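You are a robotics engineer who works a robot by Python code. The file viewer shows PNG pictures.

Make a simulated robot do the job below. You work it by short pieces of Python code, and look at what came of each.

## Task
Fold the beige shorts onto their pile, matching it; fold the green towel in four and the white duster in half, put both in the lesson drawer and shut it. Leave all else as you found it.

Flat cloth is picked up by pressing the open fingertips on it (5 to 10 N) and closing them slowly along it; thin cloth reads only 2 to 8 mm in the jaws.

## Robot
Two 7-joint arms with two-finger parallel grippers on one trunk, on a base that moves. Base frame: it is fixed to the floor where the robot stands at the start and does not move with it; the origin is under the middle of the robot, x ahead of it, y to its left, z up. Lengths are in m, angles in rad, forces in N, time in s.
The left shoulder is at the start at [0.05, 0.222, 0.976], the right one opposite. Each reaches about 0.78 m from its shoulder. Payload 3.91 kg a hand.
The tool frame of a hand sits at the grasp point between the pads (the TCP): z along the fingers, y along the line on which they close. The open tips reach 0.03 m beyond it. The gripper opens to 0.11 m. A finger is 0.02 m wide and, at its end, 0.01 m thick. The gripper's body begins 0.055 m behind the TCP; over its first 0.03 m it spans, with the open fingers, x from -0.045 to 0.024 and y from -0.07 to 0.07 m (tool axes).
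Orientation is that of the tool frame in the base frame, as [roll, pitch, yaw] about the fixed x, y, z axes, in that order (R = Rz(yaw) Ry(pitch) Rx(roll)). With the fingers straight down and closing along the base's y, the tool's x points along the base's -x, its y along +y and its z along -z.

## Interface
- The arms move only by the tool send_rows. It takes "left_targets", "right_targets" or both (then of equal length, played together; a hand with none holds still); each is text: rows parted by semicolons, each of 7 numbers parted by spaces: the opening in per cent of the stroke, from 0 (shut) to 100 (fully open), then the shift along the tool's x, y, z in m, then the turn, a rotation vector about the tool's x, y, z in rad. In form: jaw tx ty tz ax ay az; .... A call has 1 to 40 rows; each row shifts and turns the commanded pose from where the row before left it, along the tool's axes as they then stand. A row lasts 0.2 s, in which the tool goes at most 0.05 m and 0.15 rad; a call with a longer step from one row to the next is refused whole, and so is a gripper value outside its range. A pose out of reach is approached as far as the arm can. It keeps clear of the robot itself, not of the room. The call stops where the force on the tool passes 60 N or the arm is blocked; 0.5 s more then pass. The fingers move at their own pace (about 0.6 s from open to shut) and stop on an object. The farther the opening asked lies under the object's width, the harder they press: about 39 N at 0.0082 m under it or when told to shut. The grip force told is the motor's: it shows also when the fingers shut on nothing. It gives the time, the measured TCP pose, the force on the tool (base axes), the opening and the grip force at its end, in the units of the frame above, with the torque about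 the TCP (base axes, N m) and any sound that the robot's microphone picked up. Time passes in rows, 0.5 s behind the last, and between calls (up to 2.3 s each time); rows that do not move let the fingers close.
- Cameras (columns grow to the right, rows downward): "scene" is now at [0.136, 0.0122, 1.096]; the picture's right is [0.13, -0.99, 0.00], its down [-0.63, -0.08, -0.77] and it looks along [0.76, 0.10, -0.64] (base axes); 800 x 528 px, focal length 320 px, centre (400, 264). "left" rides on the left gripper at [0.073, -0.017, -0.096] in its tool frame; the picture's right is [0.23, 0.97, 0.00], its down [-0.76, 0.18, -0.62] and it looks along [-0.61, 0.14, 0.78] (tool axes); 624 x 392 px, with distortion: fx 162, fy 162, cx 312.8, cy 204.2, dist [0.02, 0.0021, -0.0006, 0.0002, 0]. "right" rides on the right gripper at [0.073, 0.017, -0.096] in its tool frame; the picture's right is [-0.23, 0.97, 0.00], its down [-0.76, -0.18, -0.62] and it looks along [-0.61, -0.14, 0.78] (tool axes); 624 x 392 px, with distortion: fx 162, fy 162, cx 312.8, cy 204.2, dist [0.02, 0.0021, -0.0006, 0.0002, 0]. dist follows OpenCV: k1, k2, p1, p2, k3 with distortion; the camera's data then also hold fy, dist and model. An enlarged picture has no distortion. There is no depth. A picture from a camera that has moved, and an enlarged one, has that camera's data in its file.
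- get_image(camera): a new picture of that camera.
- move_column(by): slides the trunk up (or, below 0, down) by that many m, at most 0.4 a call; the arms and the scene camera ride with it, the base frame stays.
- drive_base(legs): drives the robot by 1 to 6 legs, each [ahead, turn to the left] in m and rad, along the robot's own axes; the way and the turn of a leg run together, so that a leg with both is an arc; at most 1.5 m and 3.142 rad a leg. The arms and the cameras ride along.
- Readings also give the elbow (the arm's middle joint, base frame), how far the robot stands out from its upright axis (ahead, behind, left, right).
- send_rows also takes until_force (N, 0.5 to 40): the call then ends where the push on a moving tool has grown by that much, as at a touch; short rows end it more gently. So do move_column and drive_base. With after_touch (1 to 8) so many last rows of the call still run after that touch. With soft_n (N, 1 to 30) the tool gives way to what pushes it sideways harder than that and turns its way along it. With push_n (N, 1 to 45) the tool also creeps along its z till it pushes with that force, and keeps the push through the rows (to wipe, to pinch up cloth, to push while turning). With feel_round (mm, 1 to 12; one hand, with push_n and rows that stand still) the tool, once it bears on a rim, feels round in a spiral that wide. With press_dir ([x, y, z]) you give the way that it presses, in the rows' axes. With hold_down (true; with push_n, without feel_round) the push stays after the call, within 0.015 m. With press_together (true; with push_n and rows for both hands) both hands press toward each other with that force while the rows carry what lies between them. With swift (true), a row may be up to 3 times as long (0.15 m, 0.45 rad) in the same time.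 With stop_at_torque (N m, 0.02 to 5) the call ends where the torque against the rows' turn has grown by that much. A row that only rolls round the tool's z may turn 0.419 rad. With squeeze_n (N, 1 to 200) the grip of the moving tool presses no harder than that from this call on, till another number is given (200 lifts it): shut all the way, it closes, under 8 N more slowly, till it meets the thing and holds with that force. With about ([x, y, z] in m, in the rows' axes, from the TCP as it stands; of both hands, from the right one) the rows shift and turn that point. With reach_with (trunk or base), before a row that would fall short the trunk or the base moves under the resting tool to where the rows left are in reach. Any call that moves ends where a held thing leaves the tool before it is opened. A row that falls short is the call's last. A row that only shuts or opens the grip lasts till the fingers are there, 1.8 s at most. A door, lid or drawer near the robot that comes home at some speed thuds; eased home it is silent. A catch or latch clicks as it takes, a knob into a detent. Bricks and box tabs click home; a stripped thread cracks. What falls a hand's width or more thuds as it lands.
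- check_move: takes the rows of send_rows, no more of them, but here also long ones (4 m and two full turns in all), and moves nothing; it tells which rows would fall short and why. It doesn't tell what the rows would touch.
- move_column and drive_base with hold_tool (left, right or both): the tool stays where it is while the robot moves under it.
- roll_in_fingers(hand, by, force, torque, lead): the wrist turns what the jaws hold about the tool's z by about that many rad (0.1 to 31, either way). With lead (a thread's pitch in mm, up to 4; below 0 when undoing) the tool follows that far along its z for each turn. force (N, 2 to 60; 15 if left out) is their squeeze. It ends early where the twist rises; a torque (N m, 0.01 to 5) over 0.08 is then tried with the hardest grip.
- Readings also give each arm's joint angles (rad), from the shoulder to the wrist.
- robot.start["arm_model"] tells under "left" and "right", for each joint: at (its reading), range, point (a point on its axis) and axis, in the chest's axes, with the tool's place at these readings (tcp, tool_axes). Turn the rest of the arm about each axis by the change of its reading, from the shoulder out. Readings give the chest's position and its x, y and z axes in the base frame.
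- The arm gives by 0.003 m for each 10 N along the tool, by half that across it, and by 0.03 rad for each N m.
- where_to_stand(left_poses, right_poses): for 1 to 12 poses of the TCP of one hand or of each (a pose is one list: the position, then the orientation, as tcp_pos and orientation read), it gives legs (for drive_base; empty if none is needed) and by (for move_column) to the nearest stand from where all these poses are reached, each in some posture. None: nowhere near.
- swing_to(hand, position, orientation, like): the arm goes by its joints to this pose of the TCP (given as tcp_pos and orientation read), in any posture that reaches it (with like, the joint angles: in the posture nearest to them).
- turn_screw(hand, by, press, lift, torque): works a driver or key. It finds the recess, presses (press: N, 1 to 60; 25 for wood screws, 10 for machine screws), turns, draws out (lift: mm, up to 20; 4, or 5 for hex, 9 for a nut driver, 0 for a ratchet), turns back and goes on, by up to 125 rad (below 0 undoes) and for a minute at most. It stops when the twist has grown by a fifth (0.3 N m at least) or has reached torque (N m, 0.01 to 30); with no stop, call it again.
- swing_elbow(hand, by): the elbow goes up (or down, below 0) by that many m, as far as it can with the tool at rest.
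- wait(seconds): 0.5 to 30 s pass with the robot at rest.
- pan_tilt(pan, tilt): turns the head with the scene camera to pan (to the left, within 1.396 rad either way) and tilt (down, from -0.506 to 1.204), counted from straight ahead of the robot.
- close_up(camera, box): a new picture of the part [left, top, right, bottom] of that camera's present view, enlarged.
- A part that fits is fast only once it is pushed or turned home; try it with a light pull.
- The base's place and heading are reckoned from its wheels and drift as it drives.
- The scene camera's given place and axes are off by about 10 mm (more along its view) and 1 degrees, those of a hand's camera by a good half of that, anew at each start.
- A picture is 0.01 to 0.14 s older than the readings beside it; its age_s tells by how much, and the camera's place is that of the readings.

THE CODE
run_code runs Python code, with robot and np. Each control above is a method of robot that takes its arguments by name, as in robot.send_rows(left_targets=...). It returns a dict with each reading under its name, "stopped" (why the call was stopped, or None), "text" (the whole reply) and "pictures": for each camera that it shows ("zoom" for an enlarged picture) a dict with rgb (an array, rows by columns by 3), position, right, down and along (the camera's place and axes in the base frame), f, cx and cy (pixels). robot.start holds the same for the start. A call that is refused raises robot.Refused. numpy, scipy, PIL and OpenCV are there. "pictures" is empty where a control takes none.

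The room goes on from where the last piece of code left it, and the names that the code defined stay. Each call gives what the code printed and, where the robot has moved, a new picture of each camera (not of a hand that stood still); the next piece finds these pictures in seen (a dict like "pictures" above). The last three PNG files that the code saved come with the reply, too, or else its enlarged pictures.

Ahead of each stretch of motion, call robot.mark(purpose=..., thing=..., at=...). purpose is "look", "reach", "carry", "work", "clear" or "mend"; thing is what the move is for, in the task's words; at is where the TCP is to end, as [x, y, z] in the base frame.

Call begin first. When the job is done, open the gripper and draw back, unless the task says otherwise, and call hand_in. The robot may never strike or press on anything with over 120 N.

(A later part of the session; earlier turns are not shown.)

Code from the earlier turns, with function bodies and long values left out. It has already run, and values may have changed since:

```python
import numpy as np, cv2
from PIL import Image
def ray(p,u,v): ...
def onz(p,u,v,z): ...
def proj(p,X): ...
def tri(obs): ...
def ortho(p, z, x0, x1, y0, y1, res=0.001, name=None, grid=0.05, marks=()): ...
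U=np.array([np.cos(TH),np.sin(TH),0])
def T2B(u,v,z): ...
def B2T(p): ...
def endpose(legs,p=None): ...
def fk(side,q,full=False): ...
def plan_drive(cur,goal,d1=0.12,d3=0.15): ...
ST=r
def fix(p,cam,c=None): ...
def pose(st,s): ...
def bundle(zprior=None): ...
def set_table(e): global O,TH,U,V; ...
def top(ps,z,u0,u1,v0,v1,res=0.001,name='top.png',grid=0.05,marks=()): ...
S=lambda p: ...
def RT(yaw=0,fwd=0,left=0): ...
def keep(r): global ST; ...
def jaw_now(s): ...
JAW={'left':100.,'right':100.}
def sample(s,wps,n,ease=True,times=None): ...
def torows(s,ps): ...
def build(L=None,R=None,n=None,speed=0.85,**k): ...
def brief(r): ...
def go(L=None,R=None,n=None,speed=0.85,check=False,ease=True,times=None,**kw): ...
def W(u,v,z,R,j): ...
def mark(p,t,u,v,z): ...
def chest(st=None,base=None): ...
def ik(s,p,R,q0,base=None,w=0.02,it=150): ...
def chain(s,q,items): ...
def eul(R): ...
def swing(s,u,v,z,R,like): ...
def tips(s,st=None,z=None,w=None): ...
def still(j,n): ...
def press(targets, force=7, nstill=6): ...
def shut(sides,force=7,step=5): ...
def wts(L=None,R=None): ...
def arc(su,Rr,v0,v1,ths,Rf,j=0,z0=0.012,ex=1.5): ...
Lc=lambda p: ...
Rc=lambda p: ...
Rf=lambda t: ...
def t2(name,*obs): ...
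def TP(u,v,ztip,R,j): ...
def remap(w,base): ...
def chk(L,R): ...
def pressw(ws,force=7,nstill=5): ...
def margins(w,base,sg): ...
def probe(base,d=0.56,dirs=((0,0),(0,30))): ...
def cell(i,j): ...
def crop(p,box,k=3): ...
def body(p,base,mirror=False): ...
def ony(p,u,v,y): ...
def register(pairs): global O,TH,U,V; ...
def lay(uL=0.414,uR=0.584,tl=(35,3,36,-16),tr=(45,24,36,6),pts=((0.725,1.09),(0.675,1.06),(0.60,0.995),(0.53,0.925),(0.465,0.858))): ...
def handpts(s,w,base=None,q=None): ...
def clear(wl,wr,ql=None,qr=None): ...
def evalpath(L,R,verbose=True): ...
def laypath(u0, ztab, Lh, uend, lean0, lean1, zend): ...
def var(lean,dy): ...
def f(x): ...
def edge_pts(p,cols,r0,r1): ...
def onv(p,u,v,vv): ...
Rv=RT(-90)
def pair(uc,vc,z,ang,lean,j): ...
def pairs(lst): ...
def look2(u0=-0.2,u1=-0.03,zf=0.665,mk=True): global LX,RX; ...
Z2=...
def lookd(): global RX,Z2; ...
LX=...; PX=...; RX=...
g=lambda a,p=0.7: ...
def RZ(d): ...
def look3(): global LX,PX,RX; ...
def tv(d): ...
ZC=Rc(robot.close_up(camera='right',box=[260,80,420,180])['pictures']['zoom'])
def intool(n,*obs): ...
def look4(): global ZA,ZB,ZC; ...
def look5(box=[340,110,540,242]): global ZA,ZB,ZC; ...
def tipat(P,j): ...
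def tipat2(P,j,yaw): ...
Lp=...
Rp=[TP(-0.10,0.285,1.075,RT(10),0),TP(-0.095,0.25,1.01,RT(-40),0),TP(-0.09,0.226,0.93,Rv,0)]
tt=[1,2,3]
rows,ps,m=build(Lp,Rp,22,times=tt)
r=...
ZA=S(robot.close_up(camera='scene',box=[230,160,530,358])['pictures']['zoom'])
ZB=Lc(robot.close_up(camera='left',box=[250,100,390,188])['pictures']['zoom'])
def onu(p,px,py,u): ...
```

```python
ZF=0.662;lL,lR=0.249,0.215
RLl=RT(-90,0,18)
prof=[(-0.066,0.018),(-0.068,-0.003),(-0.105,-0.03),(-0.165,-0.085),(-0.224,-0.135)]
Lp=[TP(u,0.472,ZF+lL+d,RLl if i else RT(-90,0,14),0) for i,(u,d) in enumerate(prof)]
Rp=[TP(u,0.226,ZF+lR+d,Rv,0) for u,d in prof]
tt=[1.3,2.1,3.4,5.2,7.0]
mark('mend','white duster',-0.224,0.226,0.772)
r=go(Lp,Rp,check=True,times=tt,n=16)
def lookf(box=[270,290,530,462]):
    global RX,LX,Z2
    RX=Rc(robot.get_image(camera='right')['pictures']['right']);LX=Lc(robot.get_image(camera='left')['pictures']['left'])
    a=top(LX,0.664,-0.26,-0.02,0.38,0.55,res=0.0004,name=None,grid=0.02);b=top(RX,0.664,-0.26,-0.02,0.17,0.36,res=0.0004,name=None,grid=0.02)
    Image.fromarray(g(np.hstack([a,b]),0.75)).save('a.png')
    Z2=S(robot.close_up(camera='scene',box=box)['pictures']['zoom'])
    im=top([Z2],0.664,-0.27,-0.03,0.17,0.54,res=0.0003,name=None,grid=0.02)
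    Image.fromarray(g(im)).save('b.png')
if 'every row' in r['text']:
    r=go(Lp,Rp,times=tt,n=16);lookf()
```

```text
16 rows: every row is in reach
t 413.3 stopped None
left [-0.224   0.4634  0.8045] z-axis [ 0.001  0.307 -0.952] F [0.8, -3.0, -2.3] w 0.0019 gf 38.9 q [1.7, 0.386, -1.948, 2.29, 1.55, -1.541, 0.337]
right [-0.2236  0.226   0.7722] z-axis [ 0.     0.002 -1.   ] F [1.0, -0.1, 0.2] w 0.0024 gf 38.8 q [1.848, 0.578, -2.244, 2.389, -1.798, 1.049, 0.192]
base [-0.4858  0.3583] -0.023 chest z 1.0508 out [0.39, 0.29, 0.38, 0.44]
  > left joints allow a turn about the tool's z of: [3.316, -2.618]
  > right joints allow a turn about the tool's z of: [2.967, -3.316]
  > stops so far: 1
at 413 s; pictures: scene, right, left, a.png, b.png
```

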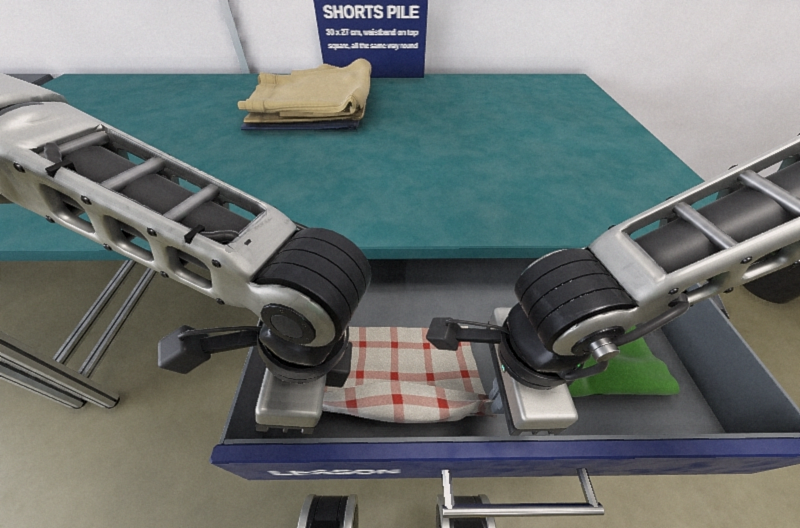

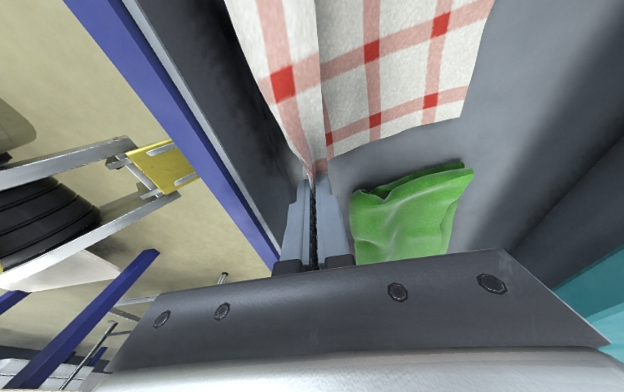

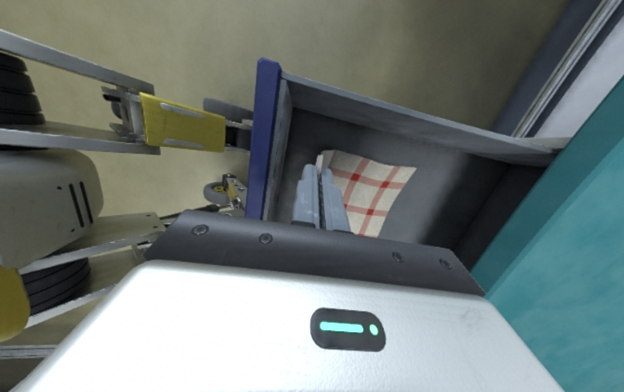

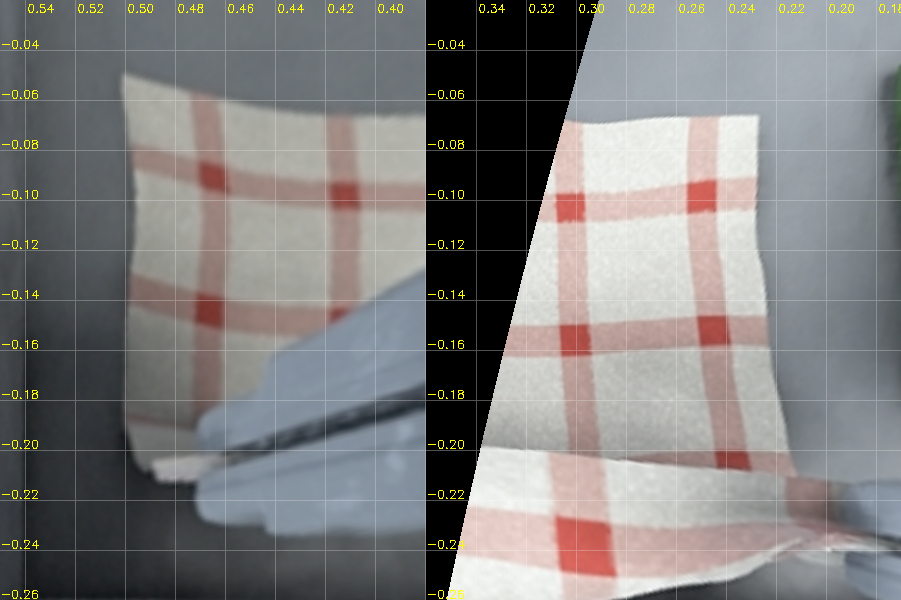

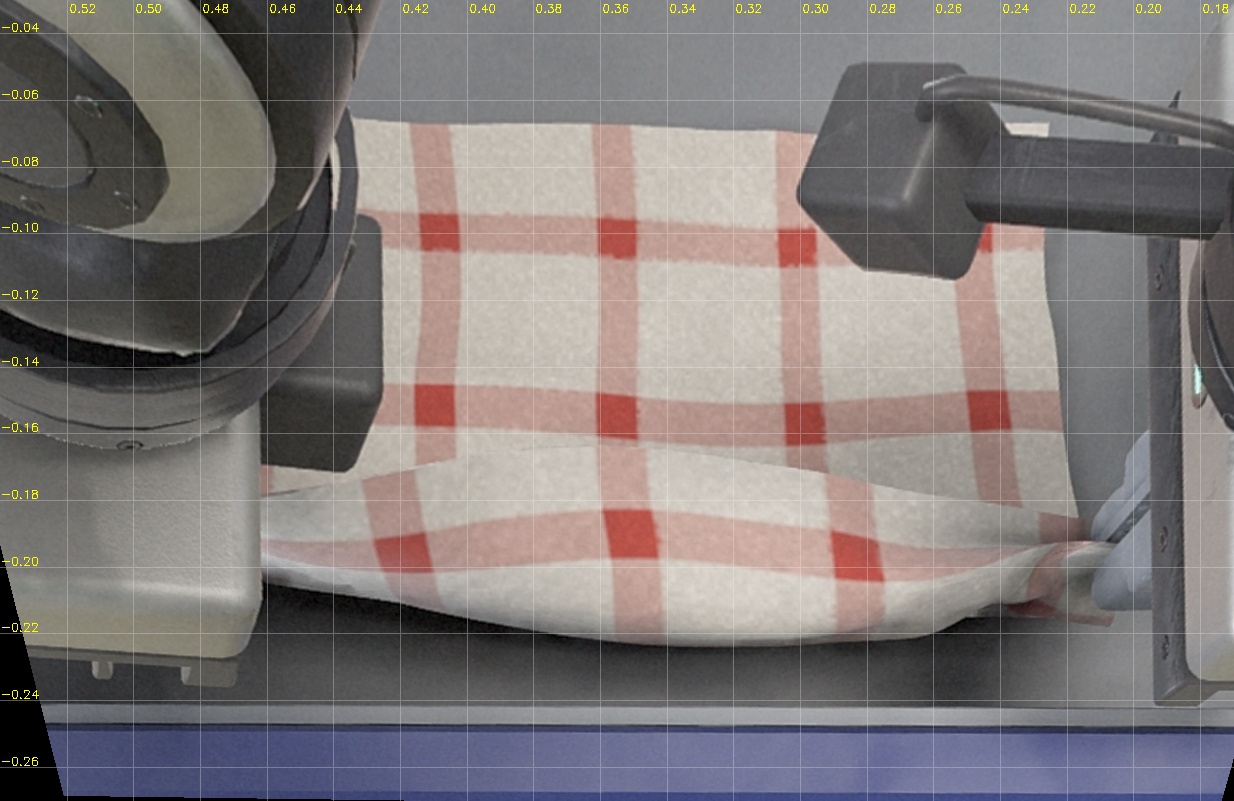

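```python
Lp=[TP(-0.186,0.473,0.773,RT(-90,1,18),0),TP(-0.137,0.474,0.755,RT(-90,4,18),0),TP(-0.101,0.475,0.721,RT(-90,8,18),0),TP(-0.084,0.476,0.686,RT(-90,10,18),0)]
Rp=[TP(-0.196,0.227,0.740,Rv,0),TP(-0.162,0.228,0.729,Rv,0),TP(-0.136,0.230,0.705,Rv,0),TP(-0.124,0.231,0.680,Rv,0)]
tt=[1,2.3,3.6,4.7]
P_,R_,_=Lp[-1];print([np.round(B2T(P_+R_@[x,y,zz]),3) for x in (-0.045,0.024) for y in (0.07,) for zz in (-0.055,-0.085)],tv(R_[:,1]))
mark('mend','white duster',-0.124,0.231,0.71)
r=go(Lp,Rp,check=True,times=tt,n=12)
if 'every row' in r['text']:
    r=go(Lp,Rp,times=tt,n=12);lookf()
    Image.fromarray(g(LX['rgb'])).resize((1248,784),Image.LANCZOS).save('c.png')
```

```text
[array([-0.028,  0.405,  0.764]), array([-0.033,  0.396,  0.792]), array([-0.03 ,  0.471,  0.785]), array([-0.035,  0.462,  0.813])] [ 0.9849 -0.0271  0.1708]
12 rows: every row is in reach
t 416.2 stopped None
left [-0.0893  0.4675  0.7138] z-axis [ 0.168  0.315 -0.934] F [0.8, -2.2, 1.4] w 0.0019 gf 38.7 q [1.552, 0.344, -2.105, 1.829, 1.223, -1.382, 0.047]
right [-0.1245  0.2306  0.7096] z-axis [-0.002  0.002 -1.   ] F [0.5, -1.7, 0.3] w 0.0024 gf 39.4 q [1.644, 0.513, -2.204, 1.936, -1.738, 0.991, -0.148]
base [-0.4858  0.3583] -0.023 chest z 1.0522 out [0.44, 0.29, 0.37, 0.42]
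  > left joints allow a turn about the tool's z of: [3.142, -3.491]
  > right joints allow a turn about the tool's z of: [3.142, -2.793]
  > stops so far: 1
at 416 s; pictures: scene, right, left, a.png, b.png, c.png
```

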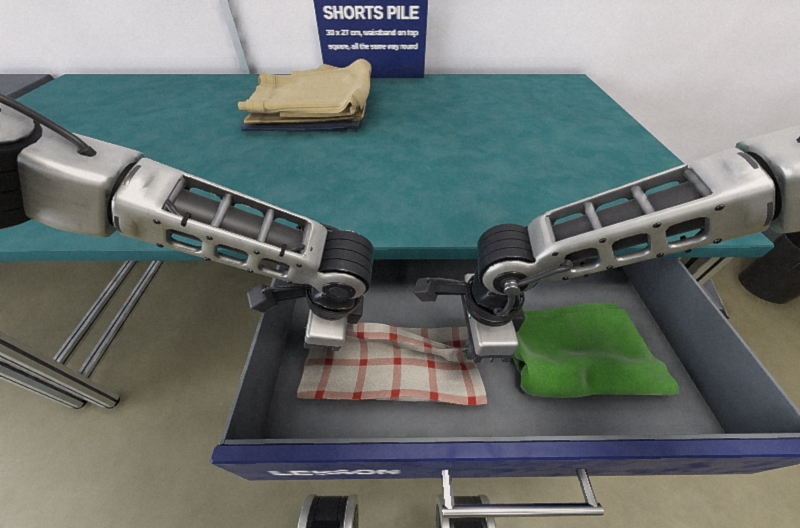

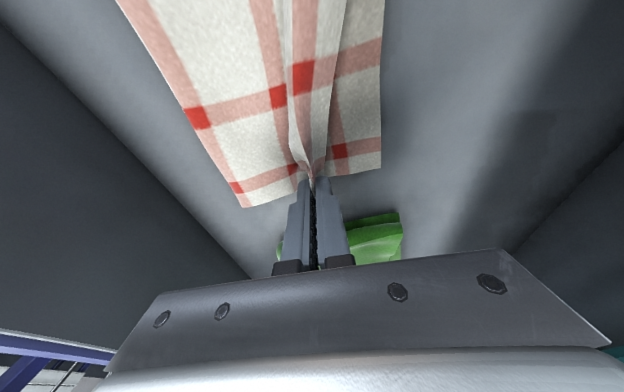

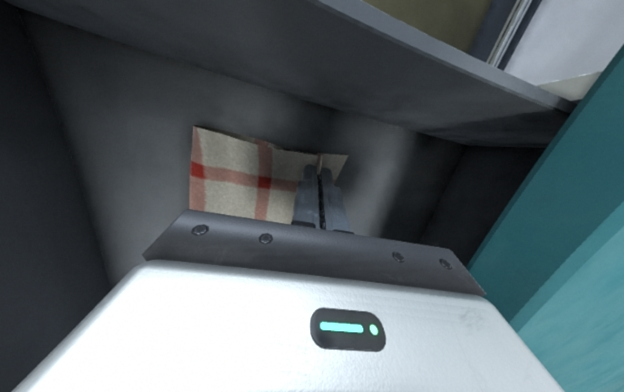

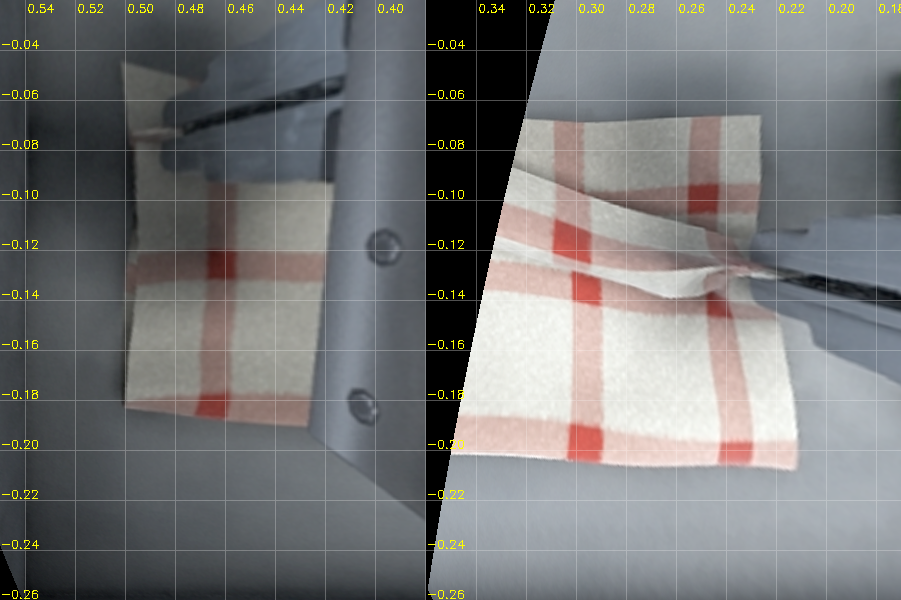

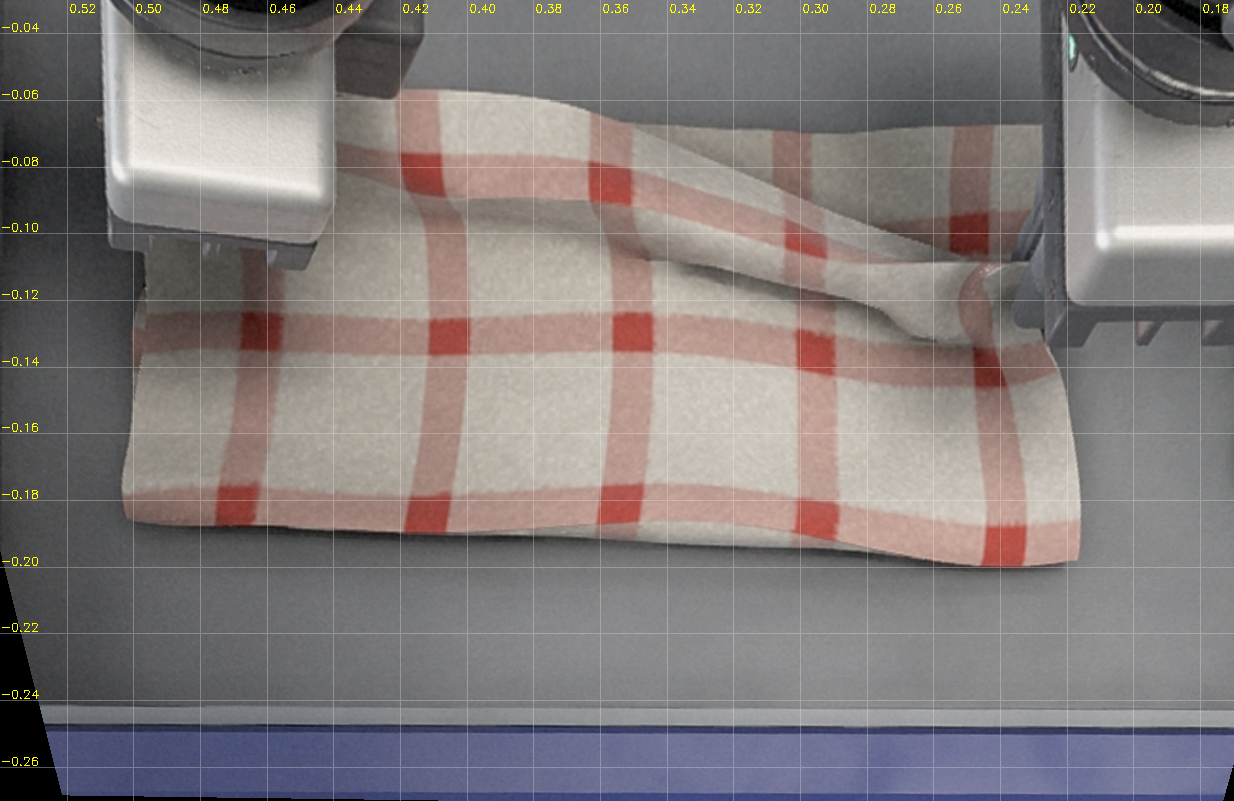

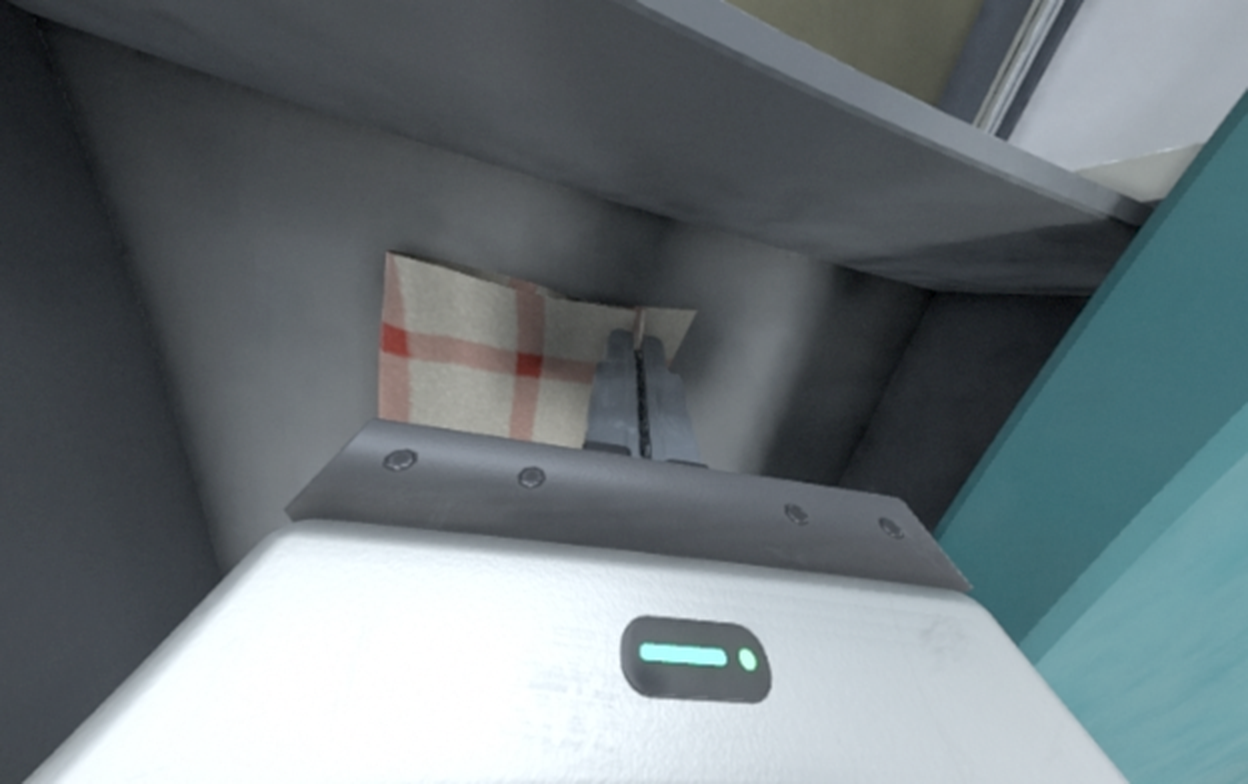

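```python
mark('clear','white duster',-0.105,0.231,0.76)
Lp=[TP(-0.081,0.476,0.686,RT(-90,10,18),16),TP(-0.078,0.476,0.692,RT(-90,10,18),40),TP(-0.084,0.476,0.74,RT(-90,10,15),42)]
Rp=[TP(-0.116,0.231,0.676,Rv,16),TP(-0.101,0.231,0.678,Rv,46),TP(-0.102,0.231,0.735,Rv,48)]
tt=[1,2.3,3.6]
r=go(Lp,Rp,check=True,times=tt,n=11,ease=False)
if 'every row' in r['text']:
    r=go(Lp,Rp,times=tt,n=11,ease=False);lookf()
```

```text
11 rows: every row is in reach
t 419.0 stopped None
left [-0.0898  0.4682  0.7688] z-axis [ 0.176  0.254 -0.951] F [0.2, -1.4, -0.6] w 0.0468 gf 0.2 q [1.653, 0.438, -2.021, 1.95, 1.299, -1.417, 0.021]
right [-0.1023  0.2312  0.7655] z-axis [-0.     0.002 -1.   ] F [0.6, 0.5, -1.8] w 0.0534 gf 0.1 q [1.745, 0.548, -2.117, 1.93, -1.585, 1.093, -0.248]
base [-0.4859  0.3583] -0.023 chest z 1.0522 out [0.44, 0.29, 0.4, 0.43]
  > left joints allow a turn about the tool's z of: [2.967, -3.316]
  > right joints allow a turn about the tool's z of: [3.142, -2.618]
  > stops so far: 1
at 419 s; pictures: scene, right, left, a.png, b.png
```

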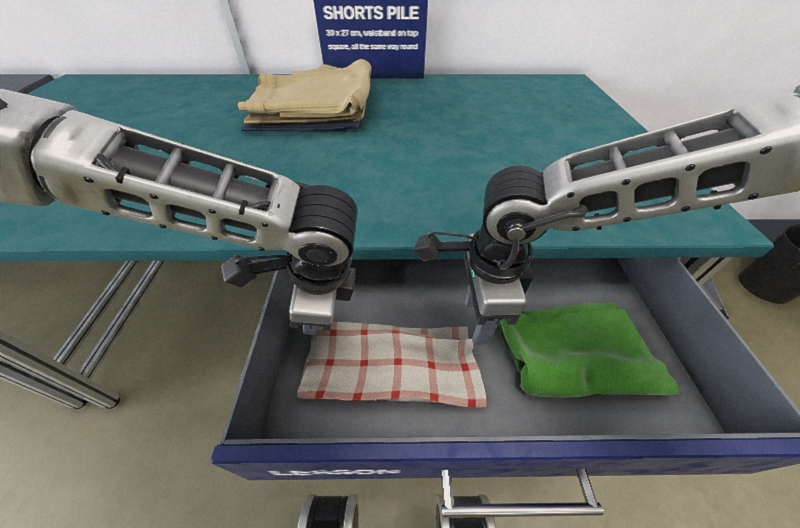

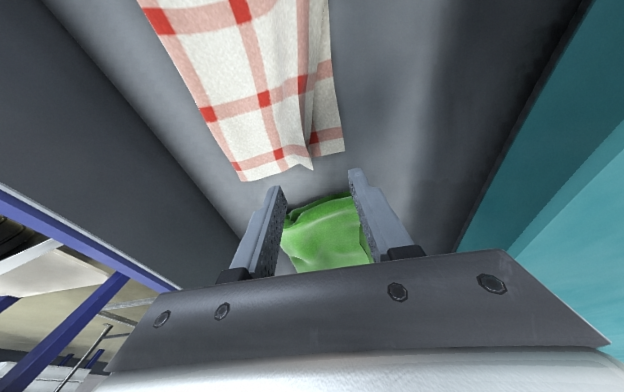

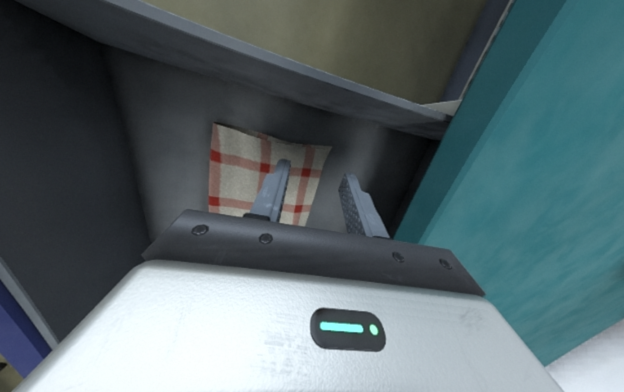

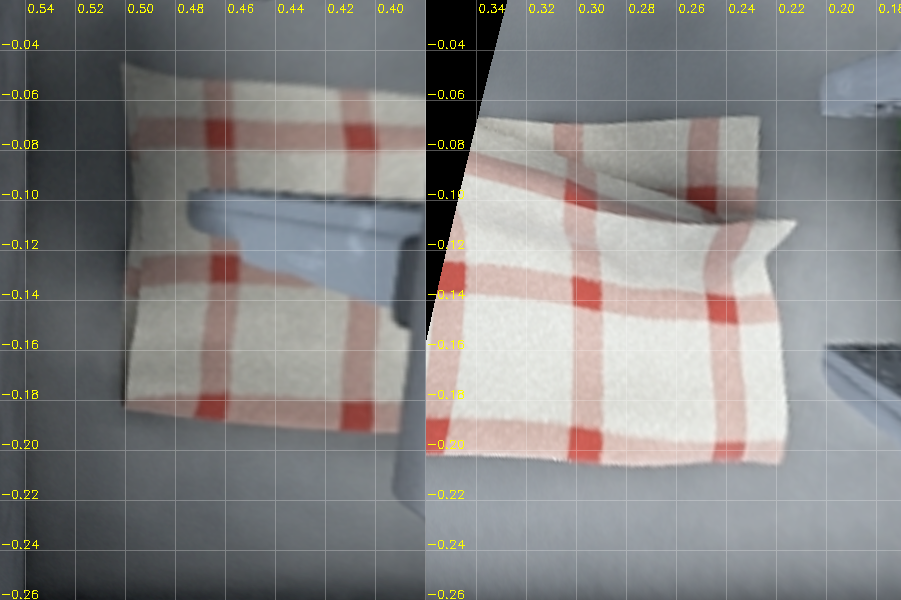

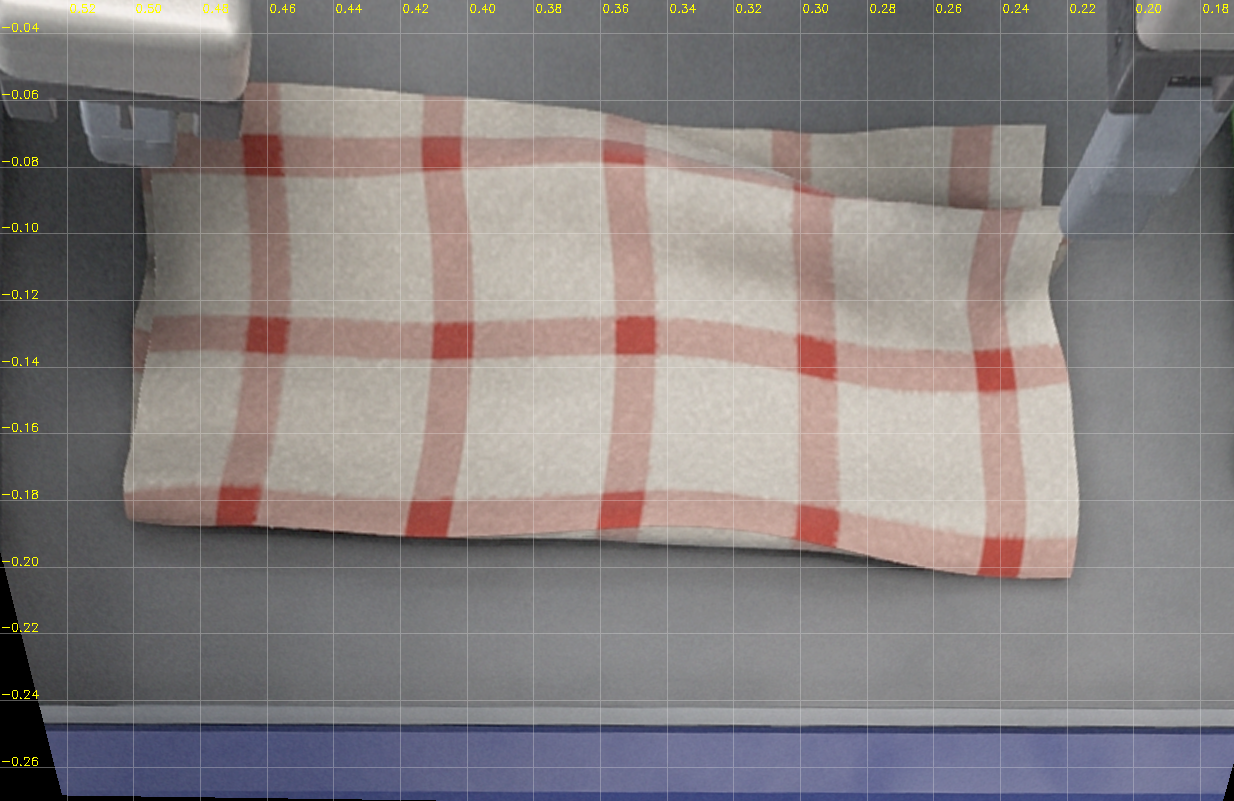

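```python
ZC=Rc(robot.close_up(camera='right',box=[250,90,380,190])['pictures']['zoom'])
Image.fromarray(ZC['rgb']).resize((1248,776),Image.LANCZOS).save('a.png')
ZA=S(robot.close_up(camera='scene',box=[410,305,510,371])['pictures']['zoom'])
Image.fromarray(g(ZA['rgb'])).resize((1600,1056),Image.LANCZOS).save('b.png')
```

```text
at 419 s; pictures: a.png, b.png
```

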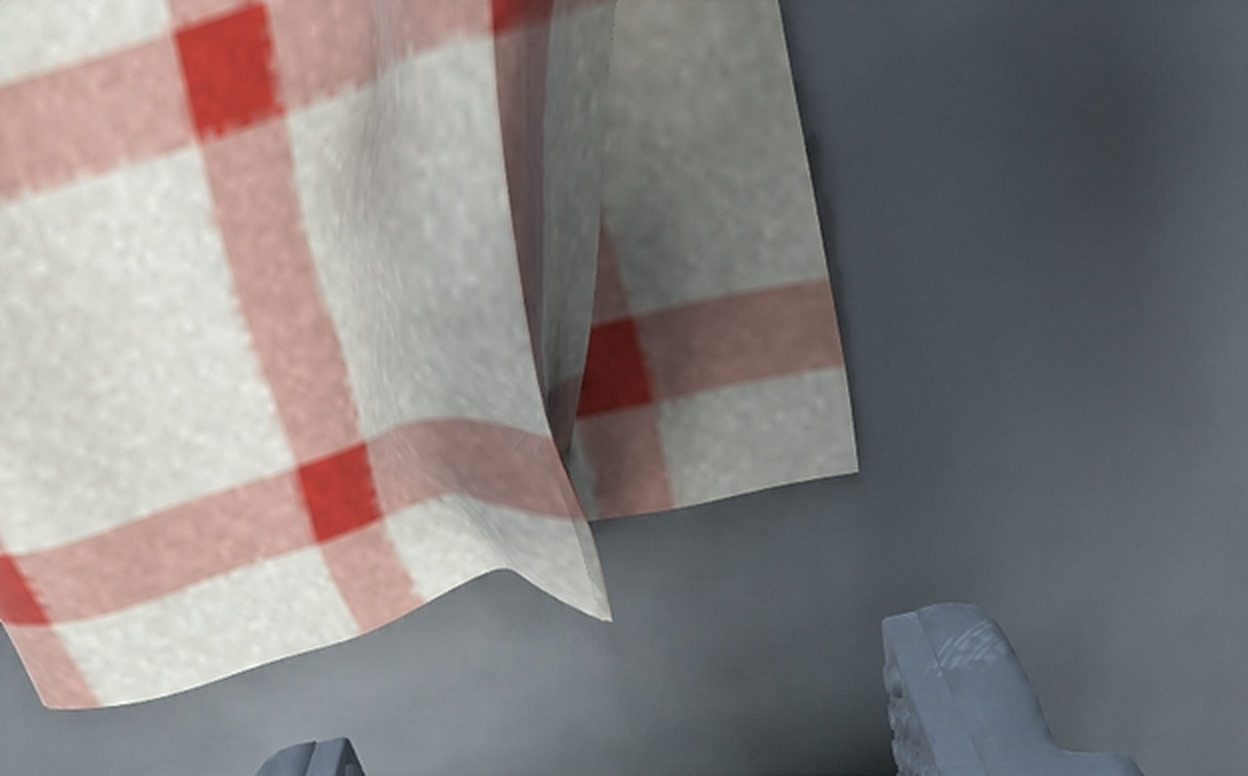

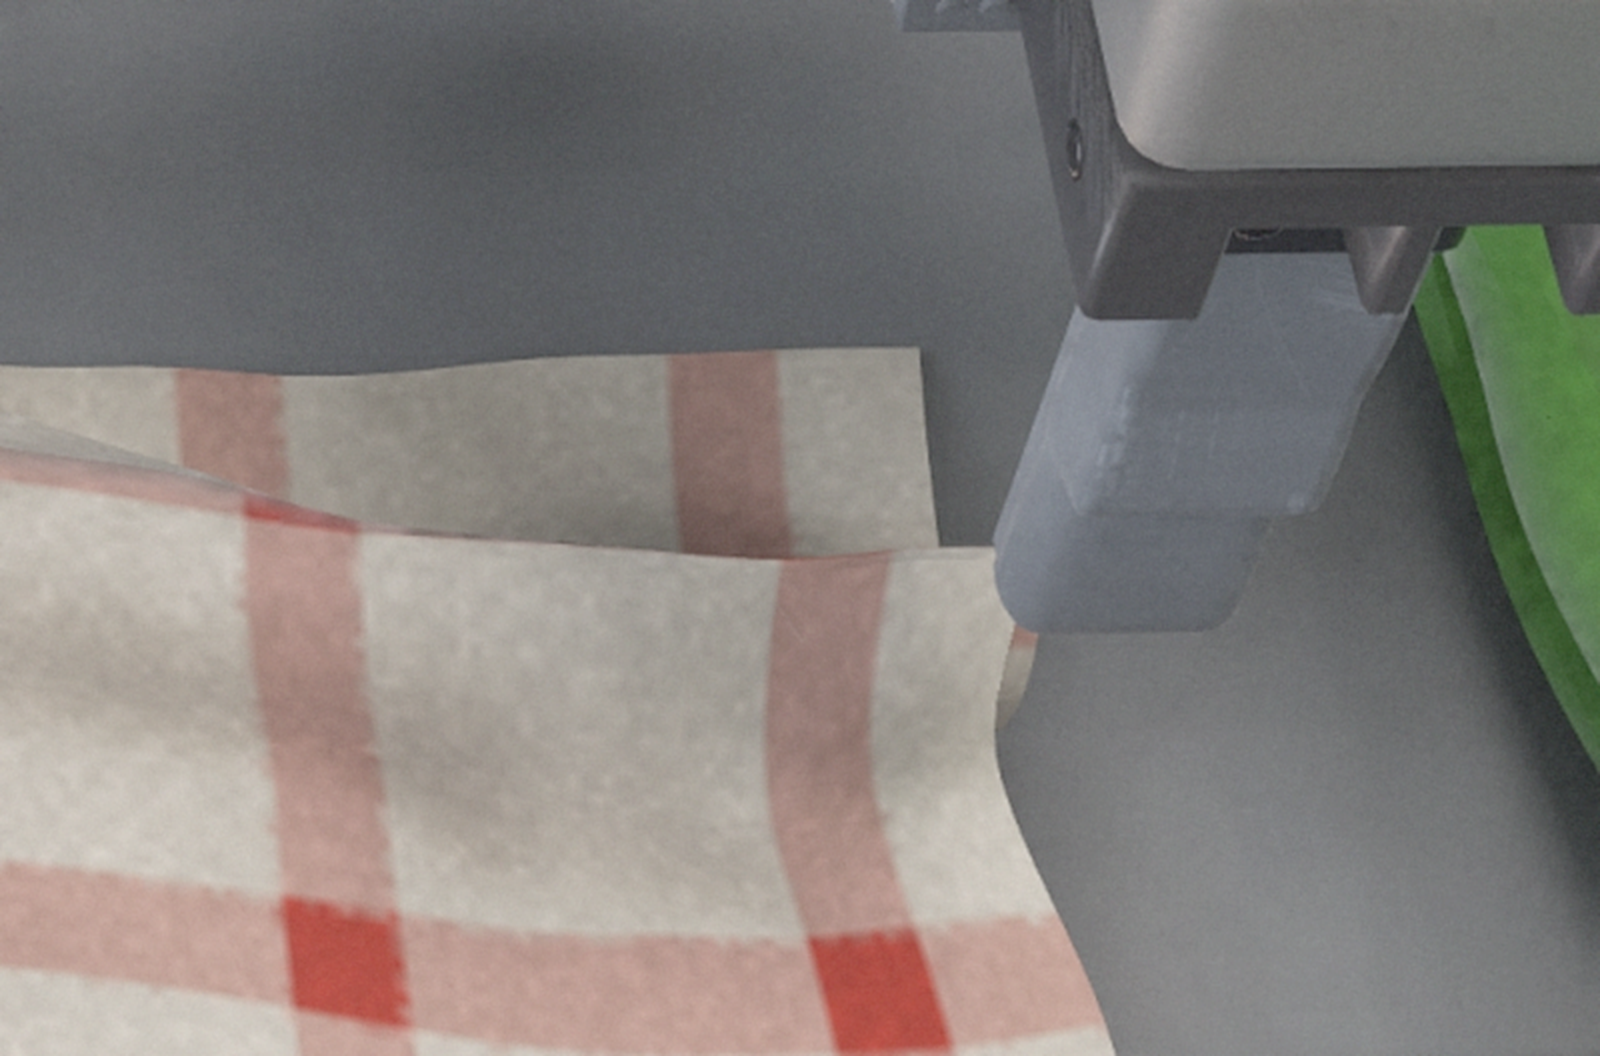

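```python
t2('crest at stripe',(ZC,570/2,478/2),(ZA,836/2,557/2))
t2('crest stripe 4',(ZC,492/2,15/2),(ZA,302/2,515/2))
t2('base right',(ZC,508/2,568/2),(ZA,996/2,745/2))
t2('x stripe2',(ZC,342/2,492/2),(ZA,878/2,990/2))
t2('D',(ZC,858/2,471/2),(ZA,918/2,347/2))
for px,py in [(578,415),(601,220),(568,458)]: print(np.round(B2T(onz(ZC,px/2,py/2,0.665)),3))
print(np.round(B2T(onz(ZC,611/2,621/2,0.692)),3))
```

```text
crest at stripe [-0.1057  0.2441  0.6881] [array([-0.2, -0.5]), array([ 0.8, -0.2])]
crest stripe 4 [-0.1009  0.2964  0.6888] [array([ -1.7, -10.7]), array([9.4, 0.5])]
base right [-0.1197  0.2279  0.6742] [array([0.1, 0.3]), array([-0.3,  0.3])]
x stripe2 [-0.1419  0.242   0.6662] [array([0.1, 0.3]), array([-0.3,  0.2])]
D [-0.0661  0.2254  0.6613] [array([-0.2, -0.3]), array([ 0.6, -0.2])]
[-0.105  0.244  0.665]
[-0.096  0.268  0.665]
[-0.108  0.239  0.665]
[-0.105  0.225  0.692]
at 419 s; pictures: none, as the robot has not moved
```

```python
mark('mend','white duster',-0.107,0.238,0.709)
r=go(None,[TP(-0.105,0.236,0.705,Rv,40),TP(-0.107,0.238,0.680,Rv,32)],n=5)
r=keep(robot.send_rows(right_targets='0 0 0 0 0 0 0'));JAW['right']=0;brief(r)
if r['right_grip_width']>0.001:
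    r=go(None,[TP(-0.121,0.238,0.676,Rv,0),TP(-0.131,0.238,0.668,Rv,0)],n=5)
def lookr():
    global ZC
    ZC=Rc(robot.close_up(camera='right',box=[230,80,420,210])['pictures']['zoom'])
    Image.fromarray(ZC['rgb']).resize((1248,776),Image.LANCZOS).save('a.png')
    Z2=S(robot.close_up(camera='scene',box=[270,290,530,462])['pictures']['zoom'])
    Image.fromarray(g(top([Z2],0.664,-0.24,-0.03,0.17,0.54,res=0.0003,name=None,grid=0.02))).save('b.png')
lookr()
```

```text
t 420.3 stopped None
left [-0.0896  0.4681  0.7686] z-axis [ 0.176  0.255 -0.951] F [-0.1, -1.8, -0.4] w 0.0468 gf 0.1 q [1.676, 0.433, -2.032, 1.953, 1.316, -1.408, 0.023]
right [-0.1064  0.2377  0.7091] z-axis [-0.002 -0.009 -1.   ] F [0.6, -0.5, -0.7] w 0.0354 gf 0.0 q [1.646, 0.473, -2.183, 1.861, -1.681, 1.007, -0.19]
base [-0.4858  0.3583] -0.023 chest z 1.0483 out [0.44, 0.29, 0.4, 0.41]
  > right joints allow a turn about the tool's z of: [3.142, -2.793]
  > stops so far: 1
t 421.1 stopped None
left [-0.0896  0.4681  0.7685] z-axis [ 0.176  0.255 -0.951] F [-0.2, -1.9, -0.2] w 0.0468 gf 0.1 q [1.676, 0.433, -2.032, 1.953, 1.316, -1.408, 0.023]
right [-0.1069  0.2377  0.7096] z-axis [ 0.009 -0.004 -1.   ] F [0.4, -0.7, -1.1] w 0.0022 gf 38.6 q [1.648, 0.478, -2.185, 1.871, -1.696, 1.0, -0.185]
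base [-0.4858  0.3583] -0.023 chest z 1.0483 out [0.44, 0.29, 0.4, 0.41]
  > right joints allow a turn about the tool's z of: [3.142, -2.793]
  > stops so far: 1
t 422.6 stopped None
left [-0.0897  0.4681  0.7685] z-axis [ 0.176  0.255 -0.951] F [-0.2, -1.6, -0.3] w 0.0468 gf 0.1 q [1.676, 0.433, -2.032, 1.953, 1.316, -1.408, 0.023]
right [-0.1308  0.2378  0.6981] z-axis [-0.007 -0.003 -1.   ] F [0.9, 0.2, 0.2] w 0.0022 gf 39.3 q [1.621, 0.485, -2.206, 1.93, -1.756, 0.99, -0.112]
base [-0.4858  0.3583] -0.023 chest z 1.0483 out [0.44, 0.29, 0.4, 0.42]
  > right joints allow a turn about the tool's z of: [3.142, -2.793]
  > stops so far: 1
at 423 s; pictures: scene, right, a.png, b.png
```

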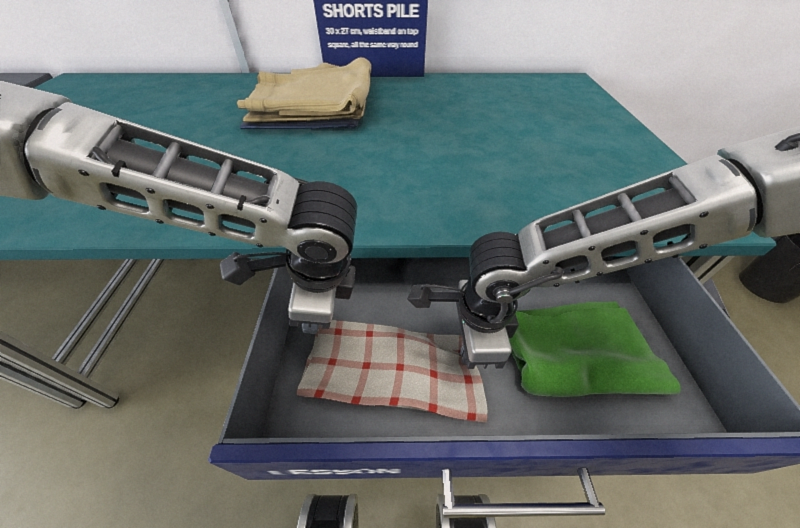

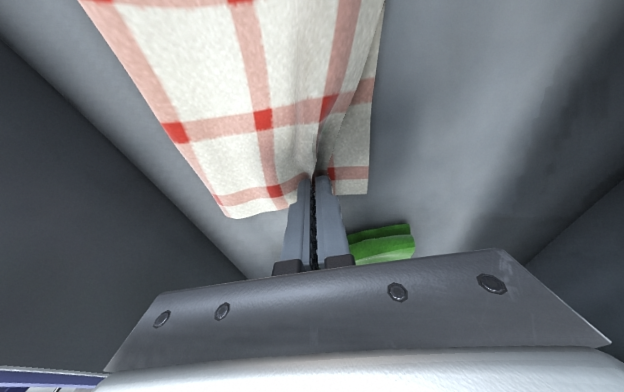

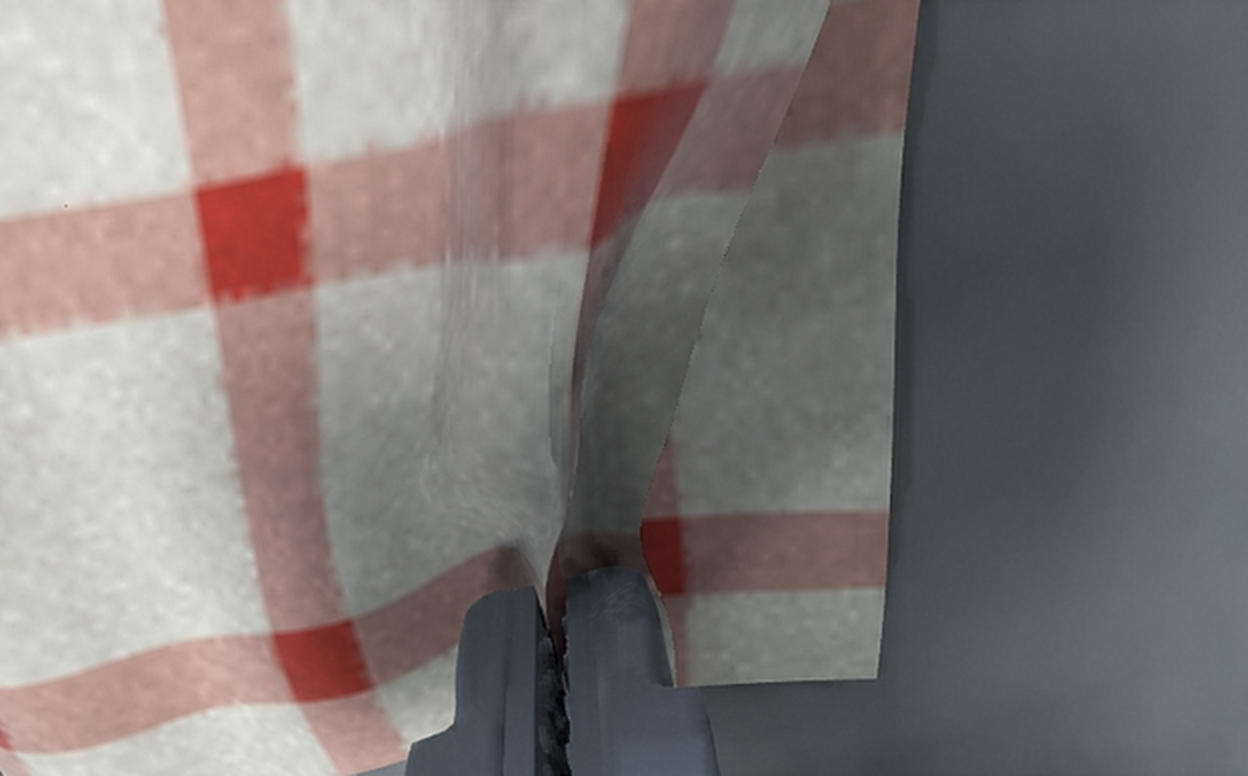

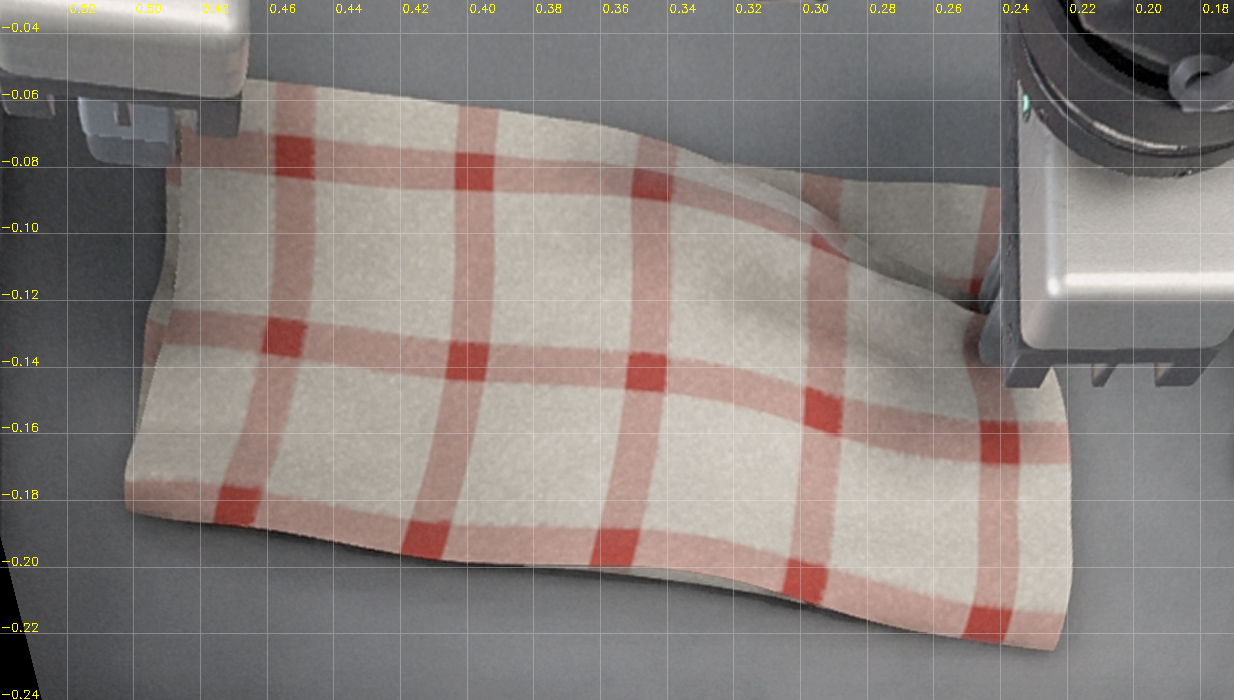

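```python
R08=RT(-90,0.8)
r=pressw({'right':TP(-0.131,0.238,0.665,R08,0)},5,4)
if r['stopped'] is None:
    pR,RR=pose(ST,'right');t0=B2T(pR+0.03*RR[:,2])
    r=go(None,[TP(t0[0]+0.016,t0[1],t0[2],R08,31)],n=7,ease=False,push_n=5)
lookr()
```

```text
t 424.0 stopped None
left [-0.0898  0.4681  0.7685] z-axis [ 0.176  0.255 -0.951] F [0.1, -1.8, -0.4] w 0.0468 gf 0.0 q [1.676, 0.433, -2.032, 1.953, 1.316, -1.408, 0.023]
right [-0.1309  0.2386  0.6966] z-axis [ 0.014  0.003 -1.   ] F [0.8, -0.4, 3.0] w 0.0022 gf 39.3 q [1.618, 0.487, -2.21, 1.944, -1.794, 0.981, -0.073]
base [-0.4858  0.3584] -0.023 chest z 1.0482 out [0.44, 0.29, 0.4, 0.42]
  > right joints allow a turn about the tool's z of: [3.142, -2.967]
  > stops so far: 1
t 425.8 stopped None
left [-0.0898  0.4681  0.7686] z-axis [ 0.176  0.255 -0.951] F [0.0, -1.8, -0.1] w 0.0468 gf 0.0 q [1.676, 0.433, -2.032, 1.953, 1.316, -1.408, 0.023]
right [-0.1148  0.2388  0.6929] z-axis [ 0.011  0.004 -1.   ] F [-0.3, -1.9, 5.7] w 0.0343 gf 0.1 q [1.604, 0.475, -2.197, 1.873, -1.752, 0.976, -0.148]
base [-0.4859  0.3583] -0.023 chest z 1.0483 out [0.44, 0.29, 0.4, 0.41]
  > right joints allow a turn about the tool's z of: [3.316, -2.793]
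  > stops so far: 1
at 426 s; pictures: scene, right, a.png, b.png
```

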